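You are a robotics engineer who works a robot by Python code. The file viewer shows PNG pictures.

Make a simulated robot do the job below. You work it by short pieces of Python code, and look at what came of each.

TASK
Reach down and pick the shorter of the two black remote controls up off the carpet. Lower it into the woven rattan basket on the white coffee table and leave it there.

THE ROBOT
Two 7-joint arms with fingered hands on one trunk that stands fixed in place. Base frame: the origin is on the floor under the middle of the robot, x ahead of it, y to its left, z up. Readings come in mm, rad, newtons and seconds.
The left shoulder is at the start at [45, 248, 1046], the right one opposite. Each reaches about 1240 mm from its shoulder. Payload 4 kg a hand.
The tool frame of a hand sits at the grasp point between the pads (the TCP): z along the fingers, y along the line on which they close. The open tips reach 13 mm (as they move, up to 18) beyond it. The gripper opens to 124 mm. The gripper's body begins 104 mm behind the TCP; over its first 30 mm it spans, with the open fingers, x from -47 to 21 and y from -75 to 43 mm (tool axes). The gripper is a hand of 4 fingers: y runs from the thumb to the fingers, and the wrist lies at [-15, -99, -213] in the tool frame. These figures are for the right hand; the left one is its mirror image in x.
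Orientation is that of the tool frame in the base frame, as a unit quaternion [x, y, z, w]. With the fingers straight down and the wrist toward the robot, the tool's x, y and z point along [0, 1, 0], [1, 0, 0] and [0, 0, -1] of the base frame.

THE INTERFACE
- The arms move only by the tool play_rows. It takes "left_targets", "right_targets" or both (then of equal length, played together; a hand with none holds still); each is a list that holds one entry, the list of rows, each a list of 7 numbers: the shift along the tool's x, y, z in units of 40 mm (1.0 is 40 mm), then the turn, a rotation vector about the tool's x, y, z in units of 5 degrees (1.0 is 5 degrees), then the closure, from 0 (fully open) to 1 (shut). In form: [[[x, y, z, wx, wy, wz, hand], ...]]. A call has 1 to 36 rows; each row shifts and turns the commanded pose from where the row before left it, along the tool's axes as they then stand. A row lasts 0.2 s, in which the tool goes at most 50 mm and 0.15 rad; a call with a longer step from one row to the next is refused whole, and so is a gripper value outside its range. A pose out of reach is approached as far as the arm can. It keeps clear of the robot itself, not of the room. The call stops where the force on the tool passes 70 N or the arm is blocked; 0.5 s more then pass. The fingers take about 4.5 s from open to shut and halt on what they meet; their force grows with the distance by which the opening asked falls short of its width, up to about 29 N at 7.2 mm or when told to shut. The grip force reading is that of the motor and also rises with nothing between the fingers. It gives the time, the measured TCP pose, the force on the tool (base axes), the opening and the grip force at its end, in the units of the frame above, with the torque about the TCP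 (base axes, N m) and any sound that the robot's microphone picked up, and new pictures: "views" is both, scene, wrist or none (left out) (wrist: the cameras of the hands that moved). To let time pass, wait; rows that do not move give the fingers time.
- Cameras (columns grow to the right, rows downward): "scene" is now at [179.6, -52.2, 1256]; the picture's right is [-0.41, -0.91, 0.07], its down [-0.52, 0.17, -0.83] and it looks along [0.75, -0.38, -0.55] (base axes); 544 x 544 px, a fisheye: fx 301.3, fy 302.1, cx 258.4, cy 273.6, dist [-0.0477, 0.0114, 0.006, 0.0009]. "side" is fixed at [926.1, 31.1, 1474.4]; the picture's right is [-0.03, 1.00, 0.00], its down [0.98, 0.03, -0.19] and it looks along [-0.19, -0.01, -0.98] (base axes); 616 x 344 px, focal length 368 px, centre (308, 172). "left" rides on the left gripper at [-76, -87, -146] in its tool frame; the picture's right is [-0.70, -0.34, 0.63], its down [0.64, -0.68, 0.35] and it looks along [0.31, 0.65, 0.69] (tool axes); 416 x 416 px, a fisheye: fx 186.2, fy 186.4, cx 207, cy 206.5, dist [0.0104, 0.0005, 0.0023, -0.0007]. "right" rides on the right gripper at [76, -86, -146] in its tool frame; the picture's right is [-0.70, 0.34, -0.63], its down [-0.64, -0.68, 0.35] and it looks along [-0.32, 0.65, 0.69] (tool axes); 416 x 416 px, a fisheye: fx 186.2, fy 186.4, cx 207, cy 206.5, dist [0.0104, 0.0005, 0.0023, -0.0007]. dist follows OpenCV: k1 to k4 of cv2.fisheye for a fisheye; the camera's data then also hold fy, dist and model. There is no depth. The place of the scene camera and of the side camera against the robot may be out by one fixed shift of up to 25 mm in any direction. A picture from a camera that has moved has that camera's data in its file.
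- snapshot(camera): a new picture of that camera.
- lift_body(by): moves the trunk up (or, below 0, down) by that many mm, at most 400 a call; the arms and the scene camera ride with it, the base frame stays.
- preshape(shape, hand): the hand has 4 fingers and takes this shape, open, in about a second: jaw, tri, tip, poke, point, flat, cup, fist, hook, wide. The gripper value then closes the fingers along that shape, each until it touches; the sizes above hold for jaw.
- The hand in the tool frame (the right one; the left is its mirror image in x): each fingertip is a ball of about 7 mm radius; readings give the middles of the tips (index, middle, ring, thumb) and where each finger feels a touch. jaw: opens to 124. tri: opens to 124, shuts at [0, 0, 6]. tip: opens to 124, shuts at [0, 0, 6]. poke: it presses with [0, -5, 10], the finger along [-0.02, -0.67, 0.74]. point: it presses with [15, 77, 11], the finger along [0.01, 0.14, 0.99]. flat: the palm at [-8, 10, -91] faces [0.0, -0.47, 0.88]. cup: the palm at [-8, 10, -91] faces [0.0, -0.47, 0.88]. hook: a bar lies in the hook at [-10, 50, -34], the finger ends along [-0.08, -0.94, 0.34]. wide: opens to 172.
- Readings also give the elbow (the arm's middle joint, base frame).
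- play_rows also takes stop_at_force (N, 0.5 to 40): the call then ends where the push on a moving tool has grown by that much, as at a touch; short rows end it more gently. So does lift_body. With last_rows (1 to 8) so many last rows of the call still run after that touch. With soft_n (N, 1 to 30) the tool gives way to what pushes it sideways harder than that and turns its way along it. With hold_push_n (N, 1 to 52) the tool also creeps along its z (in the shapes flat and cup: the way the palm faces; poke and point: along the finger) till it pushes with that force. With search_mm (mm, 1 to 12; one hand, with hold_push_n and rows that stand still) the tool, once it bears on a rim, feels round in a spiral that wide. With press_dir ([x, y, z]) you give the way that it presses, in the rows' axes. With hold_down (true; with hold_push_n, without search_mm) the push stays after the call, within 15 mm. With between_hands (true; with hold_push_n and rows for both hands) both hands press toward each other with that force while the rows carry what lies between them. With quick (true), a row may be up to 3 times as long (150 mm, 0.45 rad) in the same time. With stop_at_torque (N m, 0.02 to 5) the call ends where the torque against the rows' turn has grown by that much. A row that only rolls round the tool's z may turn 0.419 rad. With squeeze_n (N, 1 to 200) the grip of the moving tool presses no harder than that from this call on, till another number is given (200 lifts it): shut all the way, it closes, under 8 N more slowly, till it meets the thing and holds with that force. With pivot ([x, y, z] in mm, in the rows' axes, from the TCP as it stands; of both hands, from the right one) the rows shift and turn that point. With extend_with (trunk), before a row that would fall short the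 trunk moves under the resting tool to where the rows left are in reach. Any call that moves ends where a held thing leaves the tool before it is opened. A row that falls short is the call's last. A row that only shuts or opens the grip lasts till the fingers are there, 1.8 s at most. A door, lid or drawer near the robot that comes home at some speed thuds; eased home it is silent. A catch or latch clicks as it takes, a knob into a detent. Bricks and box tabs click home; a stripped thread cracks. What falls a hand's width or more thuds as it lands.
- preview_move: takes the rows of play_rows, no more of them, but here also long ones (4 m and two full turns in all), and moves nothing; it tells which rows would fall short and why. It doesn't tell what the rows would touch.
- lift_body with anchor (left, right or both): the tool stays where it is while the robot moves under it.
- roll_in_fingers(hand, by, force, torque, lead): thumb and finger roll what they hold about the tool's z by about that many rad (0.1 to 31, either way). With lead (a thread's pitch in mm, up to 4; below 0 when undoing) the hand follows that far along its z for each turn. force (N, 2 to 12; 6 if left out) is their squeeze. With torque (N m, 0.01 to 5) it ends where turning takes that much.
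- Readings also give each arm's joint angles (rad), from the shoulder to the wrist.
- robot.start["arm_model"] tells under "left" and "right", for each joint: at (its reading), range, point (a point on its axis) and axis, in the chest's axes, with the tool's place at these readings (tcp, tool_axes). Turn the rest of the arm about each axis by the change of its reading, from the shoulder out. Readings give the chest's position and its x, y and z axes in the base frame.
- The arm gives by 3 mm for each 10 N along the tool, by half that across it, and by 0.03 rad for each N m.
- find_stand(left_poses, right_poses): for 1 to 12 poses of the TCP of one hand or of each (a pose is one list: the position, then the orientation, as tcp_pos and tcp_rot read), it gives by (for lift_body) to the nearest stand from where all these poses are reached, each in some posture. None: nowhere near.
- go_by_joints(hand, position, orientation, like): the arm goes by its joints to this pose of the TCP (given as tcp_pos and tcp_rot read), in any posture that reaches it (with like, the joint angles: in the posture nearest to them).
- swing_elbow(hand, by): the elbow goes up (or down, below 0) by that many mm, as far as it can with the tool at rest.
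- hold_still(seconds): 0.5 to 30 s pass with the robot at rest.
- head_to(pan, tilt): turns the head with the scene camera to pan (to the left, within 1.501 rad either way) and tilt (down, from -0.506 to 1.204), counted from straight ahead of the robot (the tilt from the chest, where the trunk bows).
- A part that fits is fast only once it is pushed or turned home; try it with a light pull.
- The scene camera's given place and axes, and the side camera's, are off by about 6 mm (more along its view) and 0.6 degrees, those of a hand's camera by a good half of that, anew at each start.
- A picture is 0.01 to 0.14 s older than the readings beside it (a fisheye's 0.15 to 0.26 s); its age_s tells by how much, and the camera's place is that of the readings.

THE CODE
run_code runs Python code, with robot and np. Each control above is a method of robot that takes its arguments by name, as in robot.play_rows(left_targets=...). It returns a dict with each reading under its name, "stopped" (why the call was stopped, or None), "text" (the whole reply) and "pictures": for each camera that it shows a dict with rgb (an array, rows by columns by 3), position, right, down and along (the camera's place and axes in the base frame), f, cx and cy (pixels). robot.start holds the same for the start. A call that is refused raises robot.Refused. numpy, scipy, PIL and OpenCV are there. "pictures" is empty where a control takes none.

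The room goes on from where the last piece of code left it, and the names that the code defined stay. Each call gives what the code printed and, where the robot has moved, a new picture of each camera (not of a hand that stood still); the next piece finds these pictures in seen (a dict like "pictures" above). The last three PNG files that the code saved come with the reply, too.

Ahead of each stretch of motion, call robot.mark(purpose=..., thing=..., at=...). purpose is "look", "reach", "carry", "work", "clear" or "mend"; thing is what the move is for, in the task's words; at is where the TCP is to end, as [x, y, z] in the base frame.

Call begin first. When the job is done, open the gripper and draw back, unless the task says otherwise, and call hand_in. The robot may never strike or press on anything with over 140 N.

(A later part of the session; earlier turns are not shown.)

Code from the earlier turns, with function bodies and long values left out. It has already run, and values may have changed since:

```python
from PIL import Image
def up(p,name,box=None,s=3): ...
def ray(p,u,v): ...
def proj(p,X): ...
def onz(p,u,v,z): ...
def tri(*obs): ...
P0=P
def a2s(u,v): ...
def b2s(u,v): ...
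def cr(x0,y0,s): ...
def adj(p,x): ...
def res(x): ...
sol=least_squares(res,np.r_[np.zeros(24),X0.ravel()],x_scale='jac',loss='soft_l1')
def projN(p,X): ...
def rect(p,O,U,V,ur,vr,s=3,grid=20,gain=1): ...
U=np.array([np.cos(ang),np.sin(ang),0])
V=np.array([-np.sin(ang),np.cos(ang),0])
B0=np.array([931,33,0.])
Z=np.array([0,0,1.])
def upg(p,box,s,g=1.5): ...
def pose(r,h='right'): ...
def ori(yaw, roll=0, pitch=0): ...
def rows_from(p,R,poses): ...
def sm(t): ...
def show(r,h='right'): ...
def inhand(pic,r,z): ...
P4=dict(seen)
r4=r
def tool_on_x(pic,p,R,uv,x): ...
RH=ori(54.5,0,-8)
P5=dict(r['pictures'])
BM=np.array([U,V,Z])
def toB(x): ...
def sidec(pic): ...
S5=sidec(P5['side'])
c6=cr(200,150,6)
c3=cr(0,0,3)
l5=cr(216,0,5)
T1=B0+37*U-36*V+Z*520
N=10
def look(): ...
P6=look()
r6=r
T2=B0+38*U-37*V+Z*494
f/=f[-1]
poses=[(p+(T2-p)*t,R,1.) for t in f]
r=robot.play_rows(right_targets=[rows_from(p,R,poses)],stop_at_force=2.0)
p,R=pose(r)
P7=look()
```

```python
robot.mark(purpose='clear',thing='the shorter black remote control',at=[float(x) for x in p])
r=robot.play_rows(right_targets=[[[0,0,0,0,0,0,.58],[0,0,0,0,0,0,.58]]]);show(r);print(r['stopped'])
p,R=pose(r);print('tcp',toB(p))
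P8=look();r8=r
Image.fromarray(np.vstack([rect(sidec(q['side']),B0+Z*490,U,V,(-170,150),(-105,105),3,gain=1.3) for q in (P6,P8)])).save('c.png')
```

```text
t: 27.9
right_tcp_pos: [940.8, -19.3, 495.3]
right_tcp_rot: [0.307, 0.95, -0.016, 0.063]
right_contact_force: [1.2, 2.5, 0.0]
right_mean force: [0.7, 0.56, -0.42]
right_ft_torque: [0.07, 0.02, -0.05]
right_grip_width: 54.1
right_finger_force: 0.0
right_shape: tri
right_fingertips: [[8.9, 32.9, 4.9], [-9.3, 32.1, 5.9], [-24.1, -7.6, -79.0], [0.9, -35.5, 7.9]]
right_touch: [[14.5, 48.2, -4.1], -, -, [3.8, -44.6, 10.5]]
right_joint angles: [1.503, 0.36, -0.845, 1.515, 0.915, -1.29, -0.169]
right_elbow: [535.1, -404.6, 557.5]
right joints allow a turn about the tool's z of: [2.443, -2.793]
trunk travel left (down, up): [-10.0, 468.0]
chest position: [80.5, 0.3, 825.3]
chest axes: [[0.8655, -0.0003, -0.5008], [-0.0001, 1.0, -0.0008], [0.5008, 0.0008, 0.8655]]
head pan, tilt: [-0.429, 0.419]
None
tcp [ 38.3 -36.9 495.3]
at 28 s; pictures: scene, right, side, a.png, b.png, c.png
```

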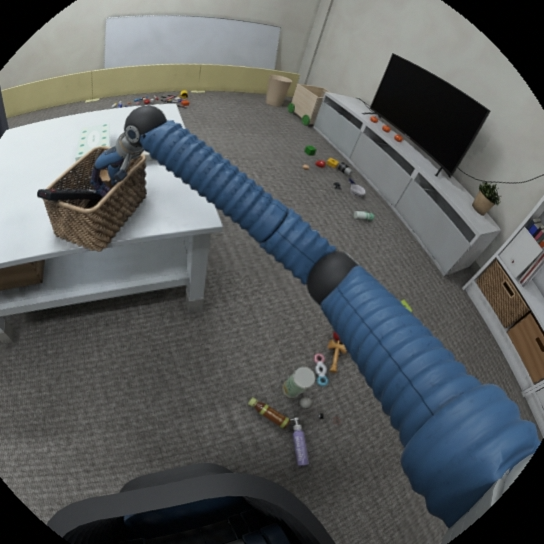

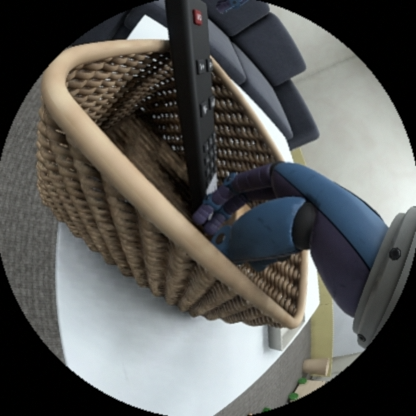

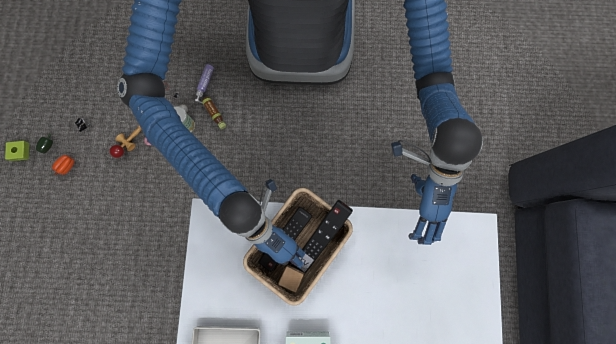

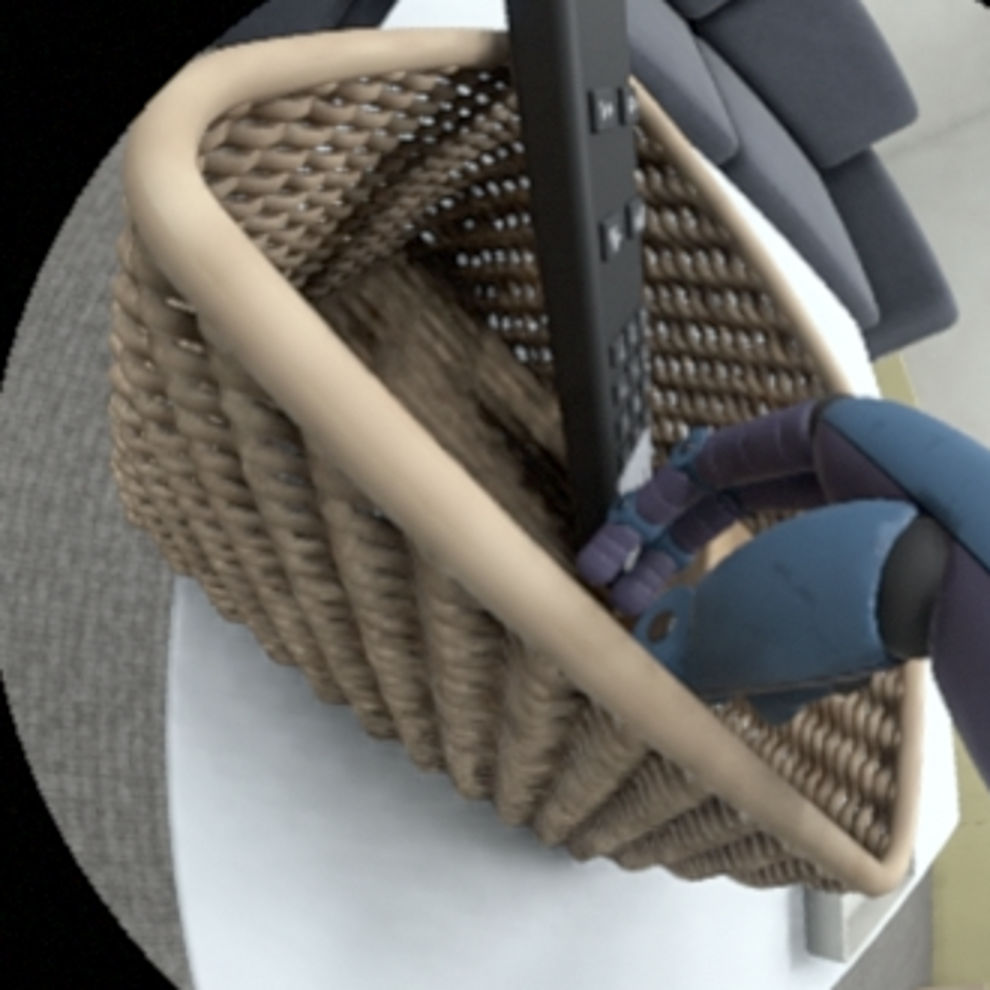

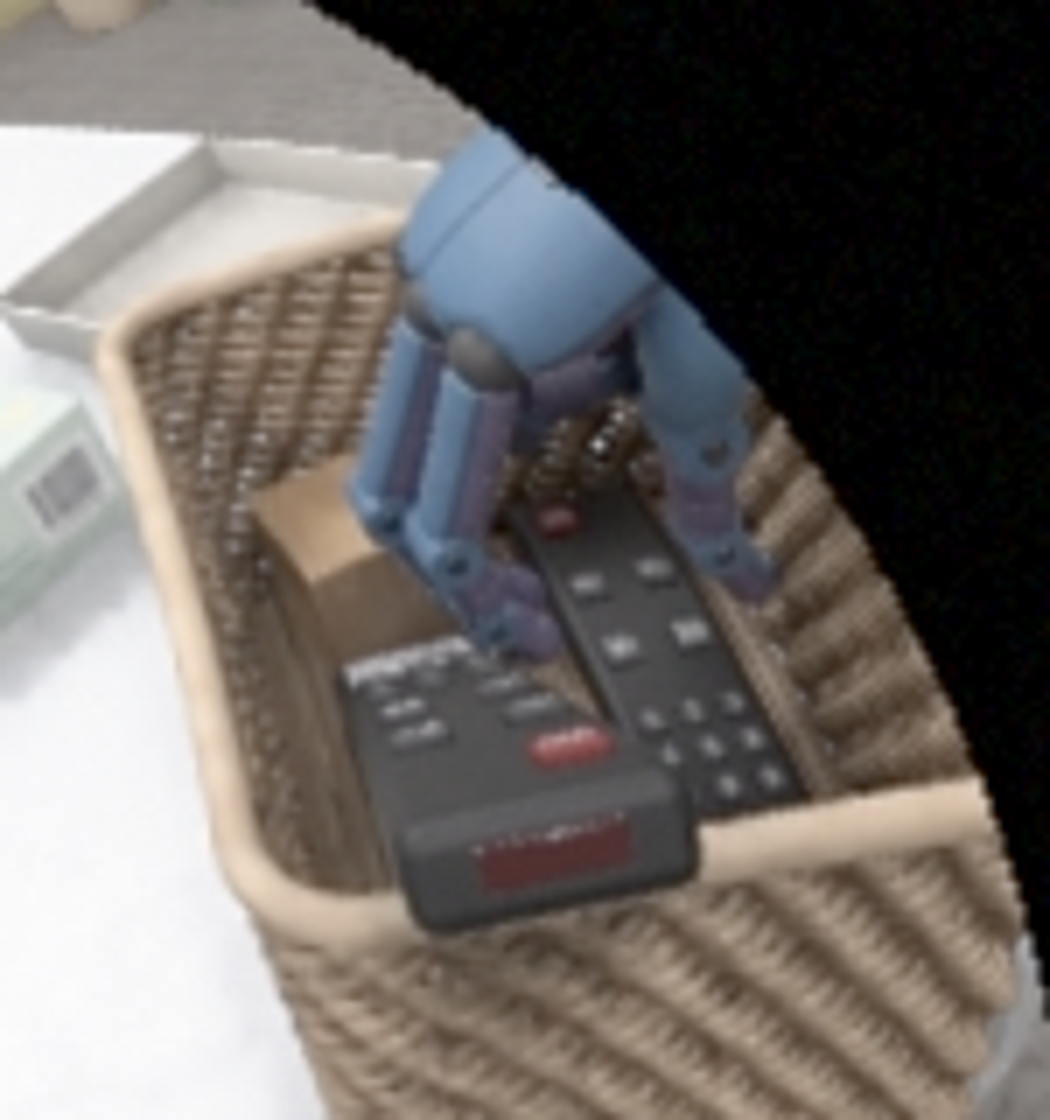

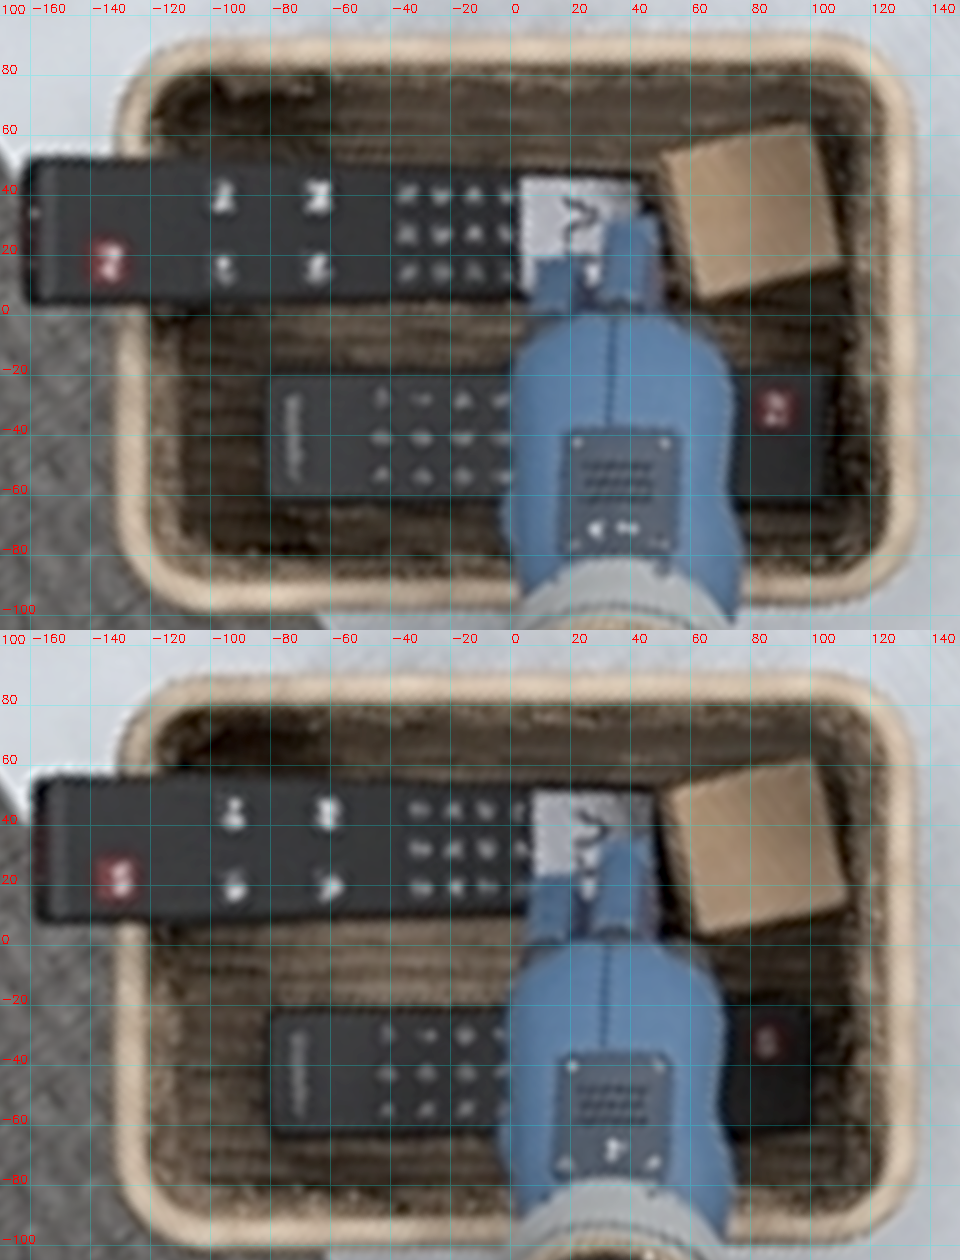

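```python
p,R=pose(r);b=toB(p)
way=[(0,2,4,.58),(0,6,13,.58),(0,11,28,.58),(0,14,50,.58),(0,15,77,.58),(0,15,105,.58),(0,11,133,.5),(-1,2,159,.4),(-2,-14,181,.3),(-4,-36,198,.2),(-6,-61,209,.1),(-8,-84,215,0),(-9,-101,218,0),(-10,-110,219,0)]
poses=[(p+np.array(w[:3])@BM,R,w[3]) for w in way]
rows=rows_from(p,R,poses)
pv=robot.preview_move(right_targets=[rows])['text'];print(pv)
assert pv.startswith('every row')
robot.mark(purpose='clear',thing='the shorter black remote control',at=[float(x) for x in poses[-1][0]])
r=robot.play_rows(right_targets=[rows]);show(r);print(r['stopped'])
P9=look()
Image.fromarray(np.vstack([np.array(upg(q['side'],(0,40,400,344),3,1.2)) for q in (P0,P9)])).save('a.png')
```

```text
every row is in reach
right fingertips at the last pose, as now bent (base frame): [[880.0, -70.0, 709.0], [894.0, -81.0, 712.0], [874.0, -115.0, 797.0], [847.0, -131.0, 708.0]]
t: 31.2
right_tcp_pos: [867.0, -101.2, 715.5]
right_tcp_rot: [0.307, 0.95, -0.016, 0.063]
right_contact_force: [0.1, -1.2, -0.1]
right_ft_torque: [0.0, -0.02, 0.0]
right_grip_width: 116.0
right_finger_force: 0.1
right_shape: tri
right_fingertips: [[8.9, 69.3, 5.1], [-8.7, 69.2, 5.2], [-24.1, -10.0, -67.6], [0.2, -68.0, 2.2]]
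right_joint angles: [1.667, 0.485, -0.695, 1.751, 1.11, -1.599, -0.063]
right_elbow: [550.9, -470.5, 641.4]
right joints allow a turn about the tool's z of: [2.967, -2.967]
trunk travel left (down, up): [-10.0, 468.0]
chest position: [80.3, 0.9, 824.6]
chest axes: [[0.8653, -0.0002, -0.5013], [0.0001, 1.0, -0.0002], [0.5013, 0.0001, 0.8653]]
head pan, tilt: [-0.429, 0.419]
None
at 32 s; pictures: scene, right, side, b.png, c.png, a.png
```

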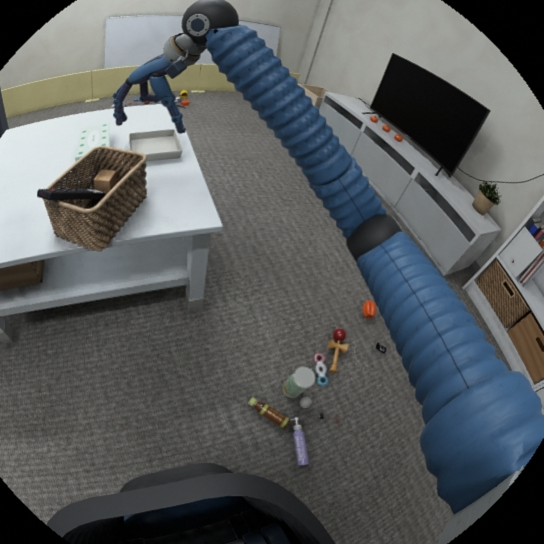

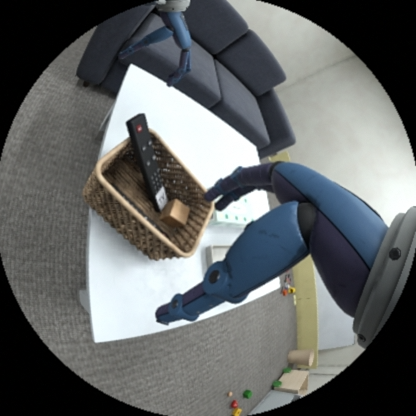

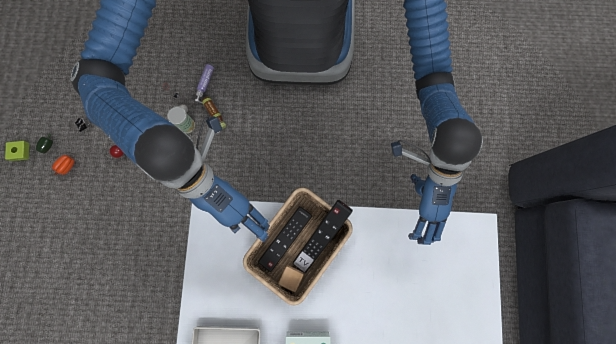

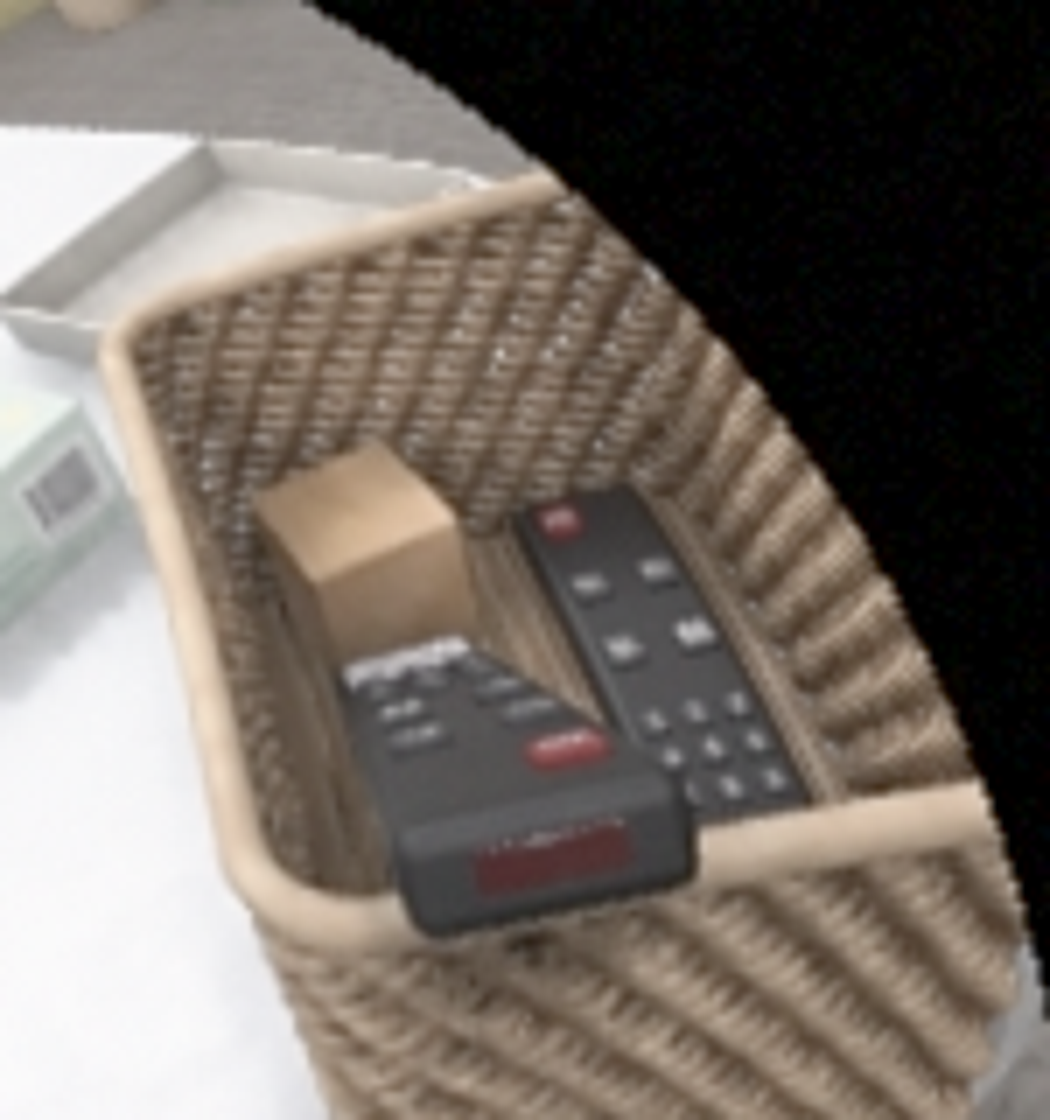

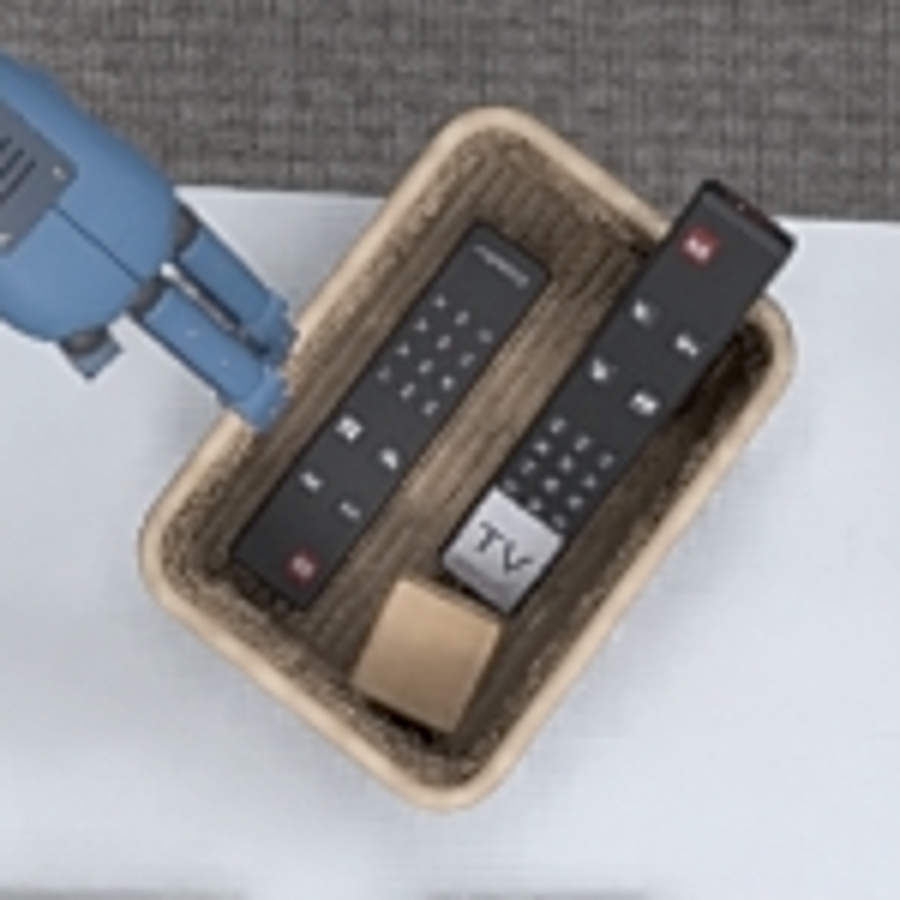

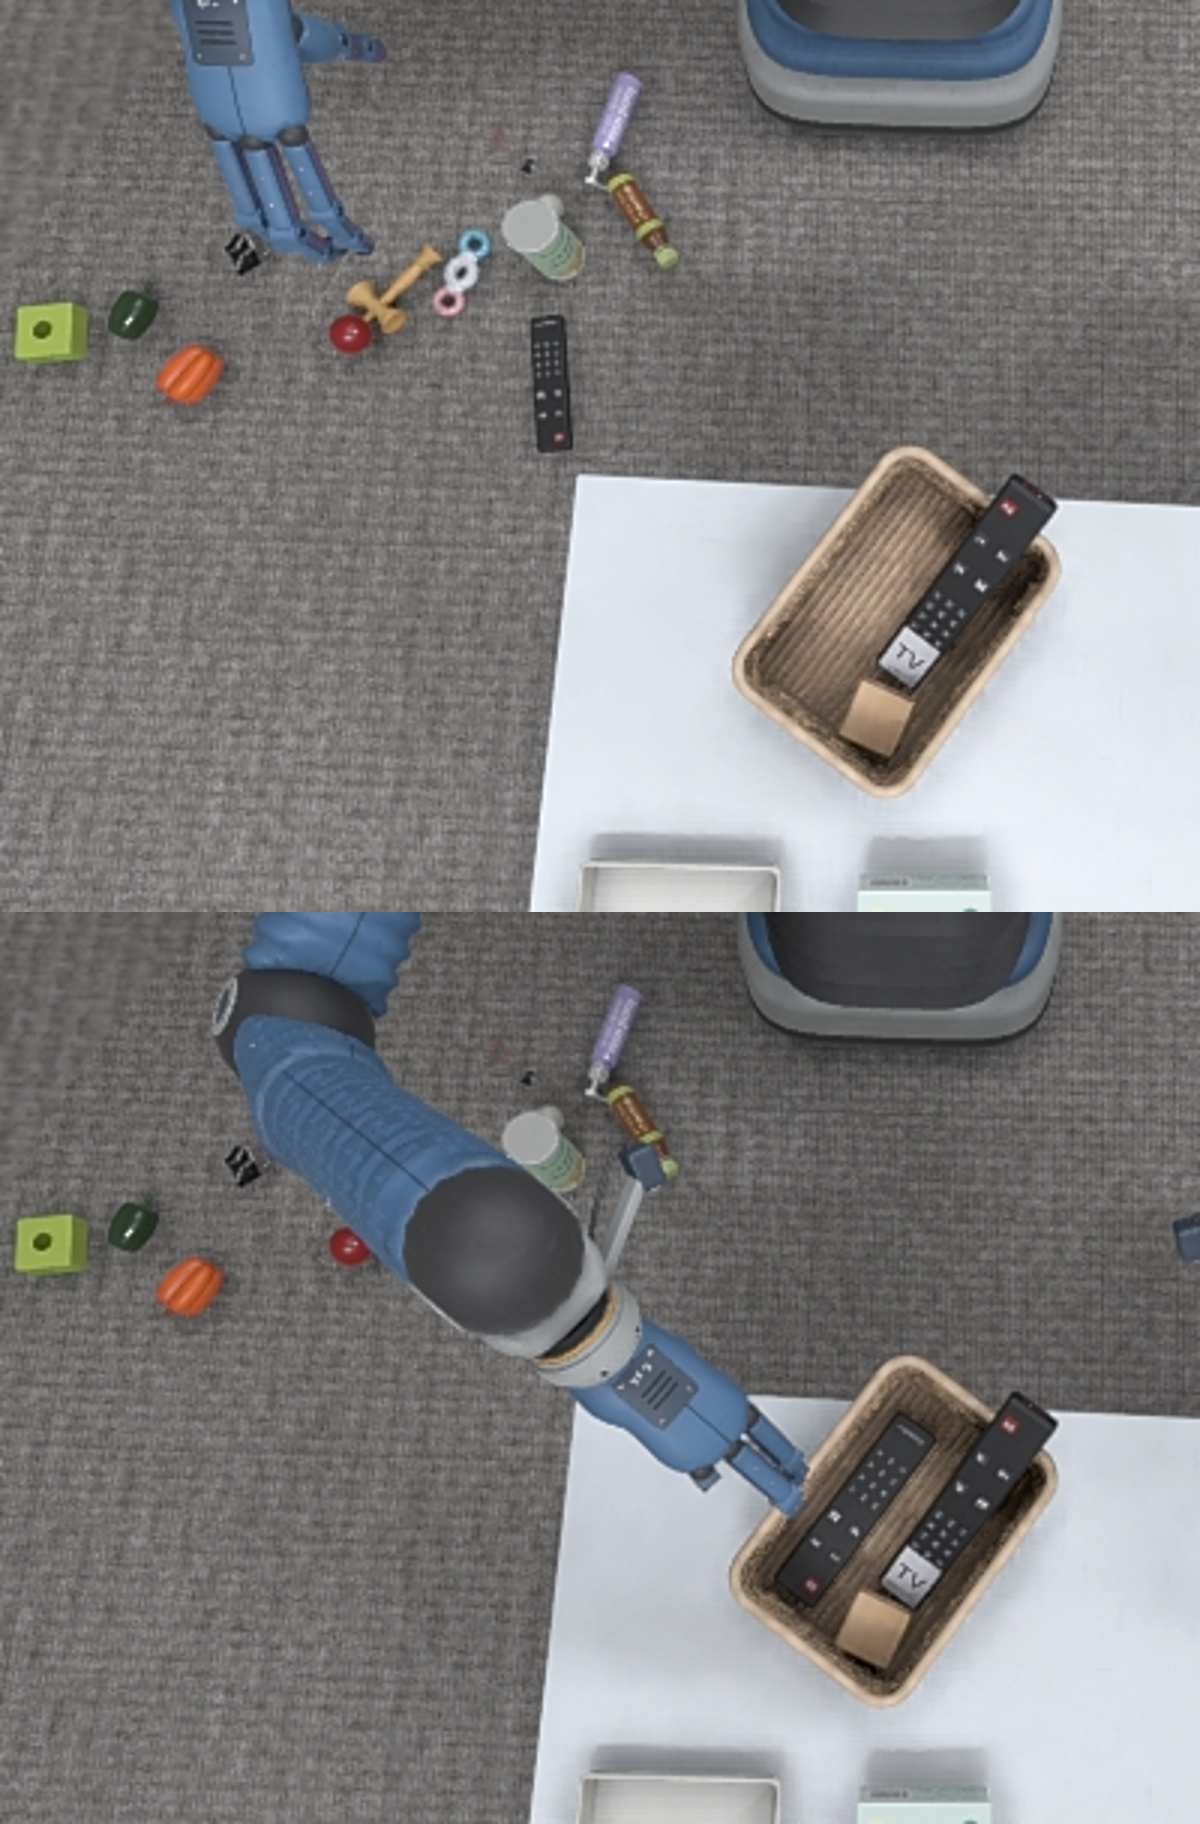

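Request:
hand_in()

```text
Handed in.
```

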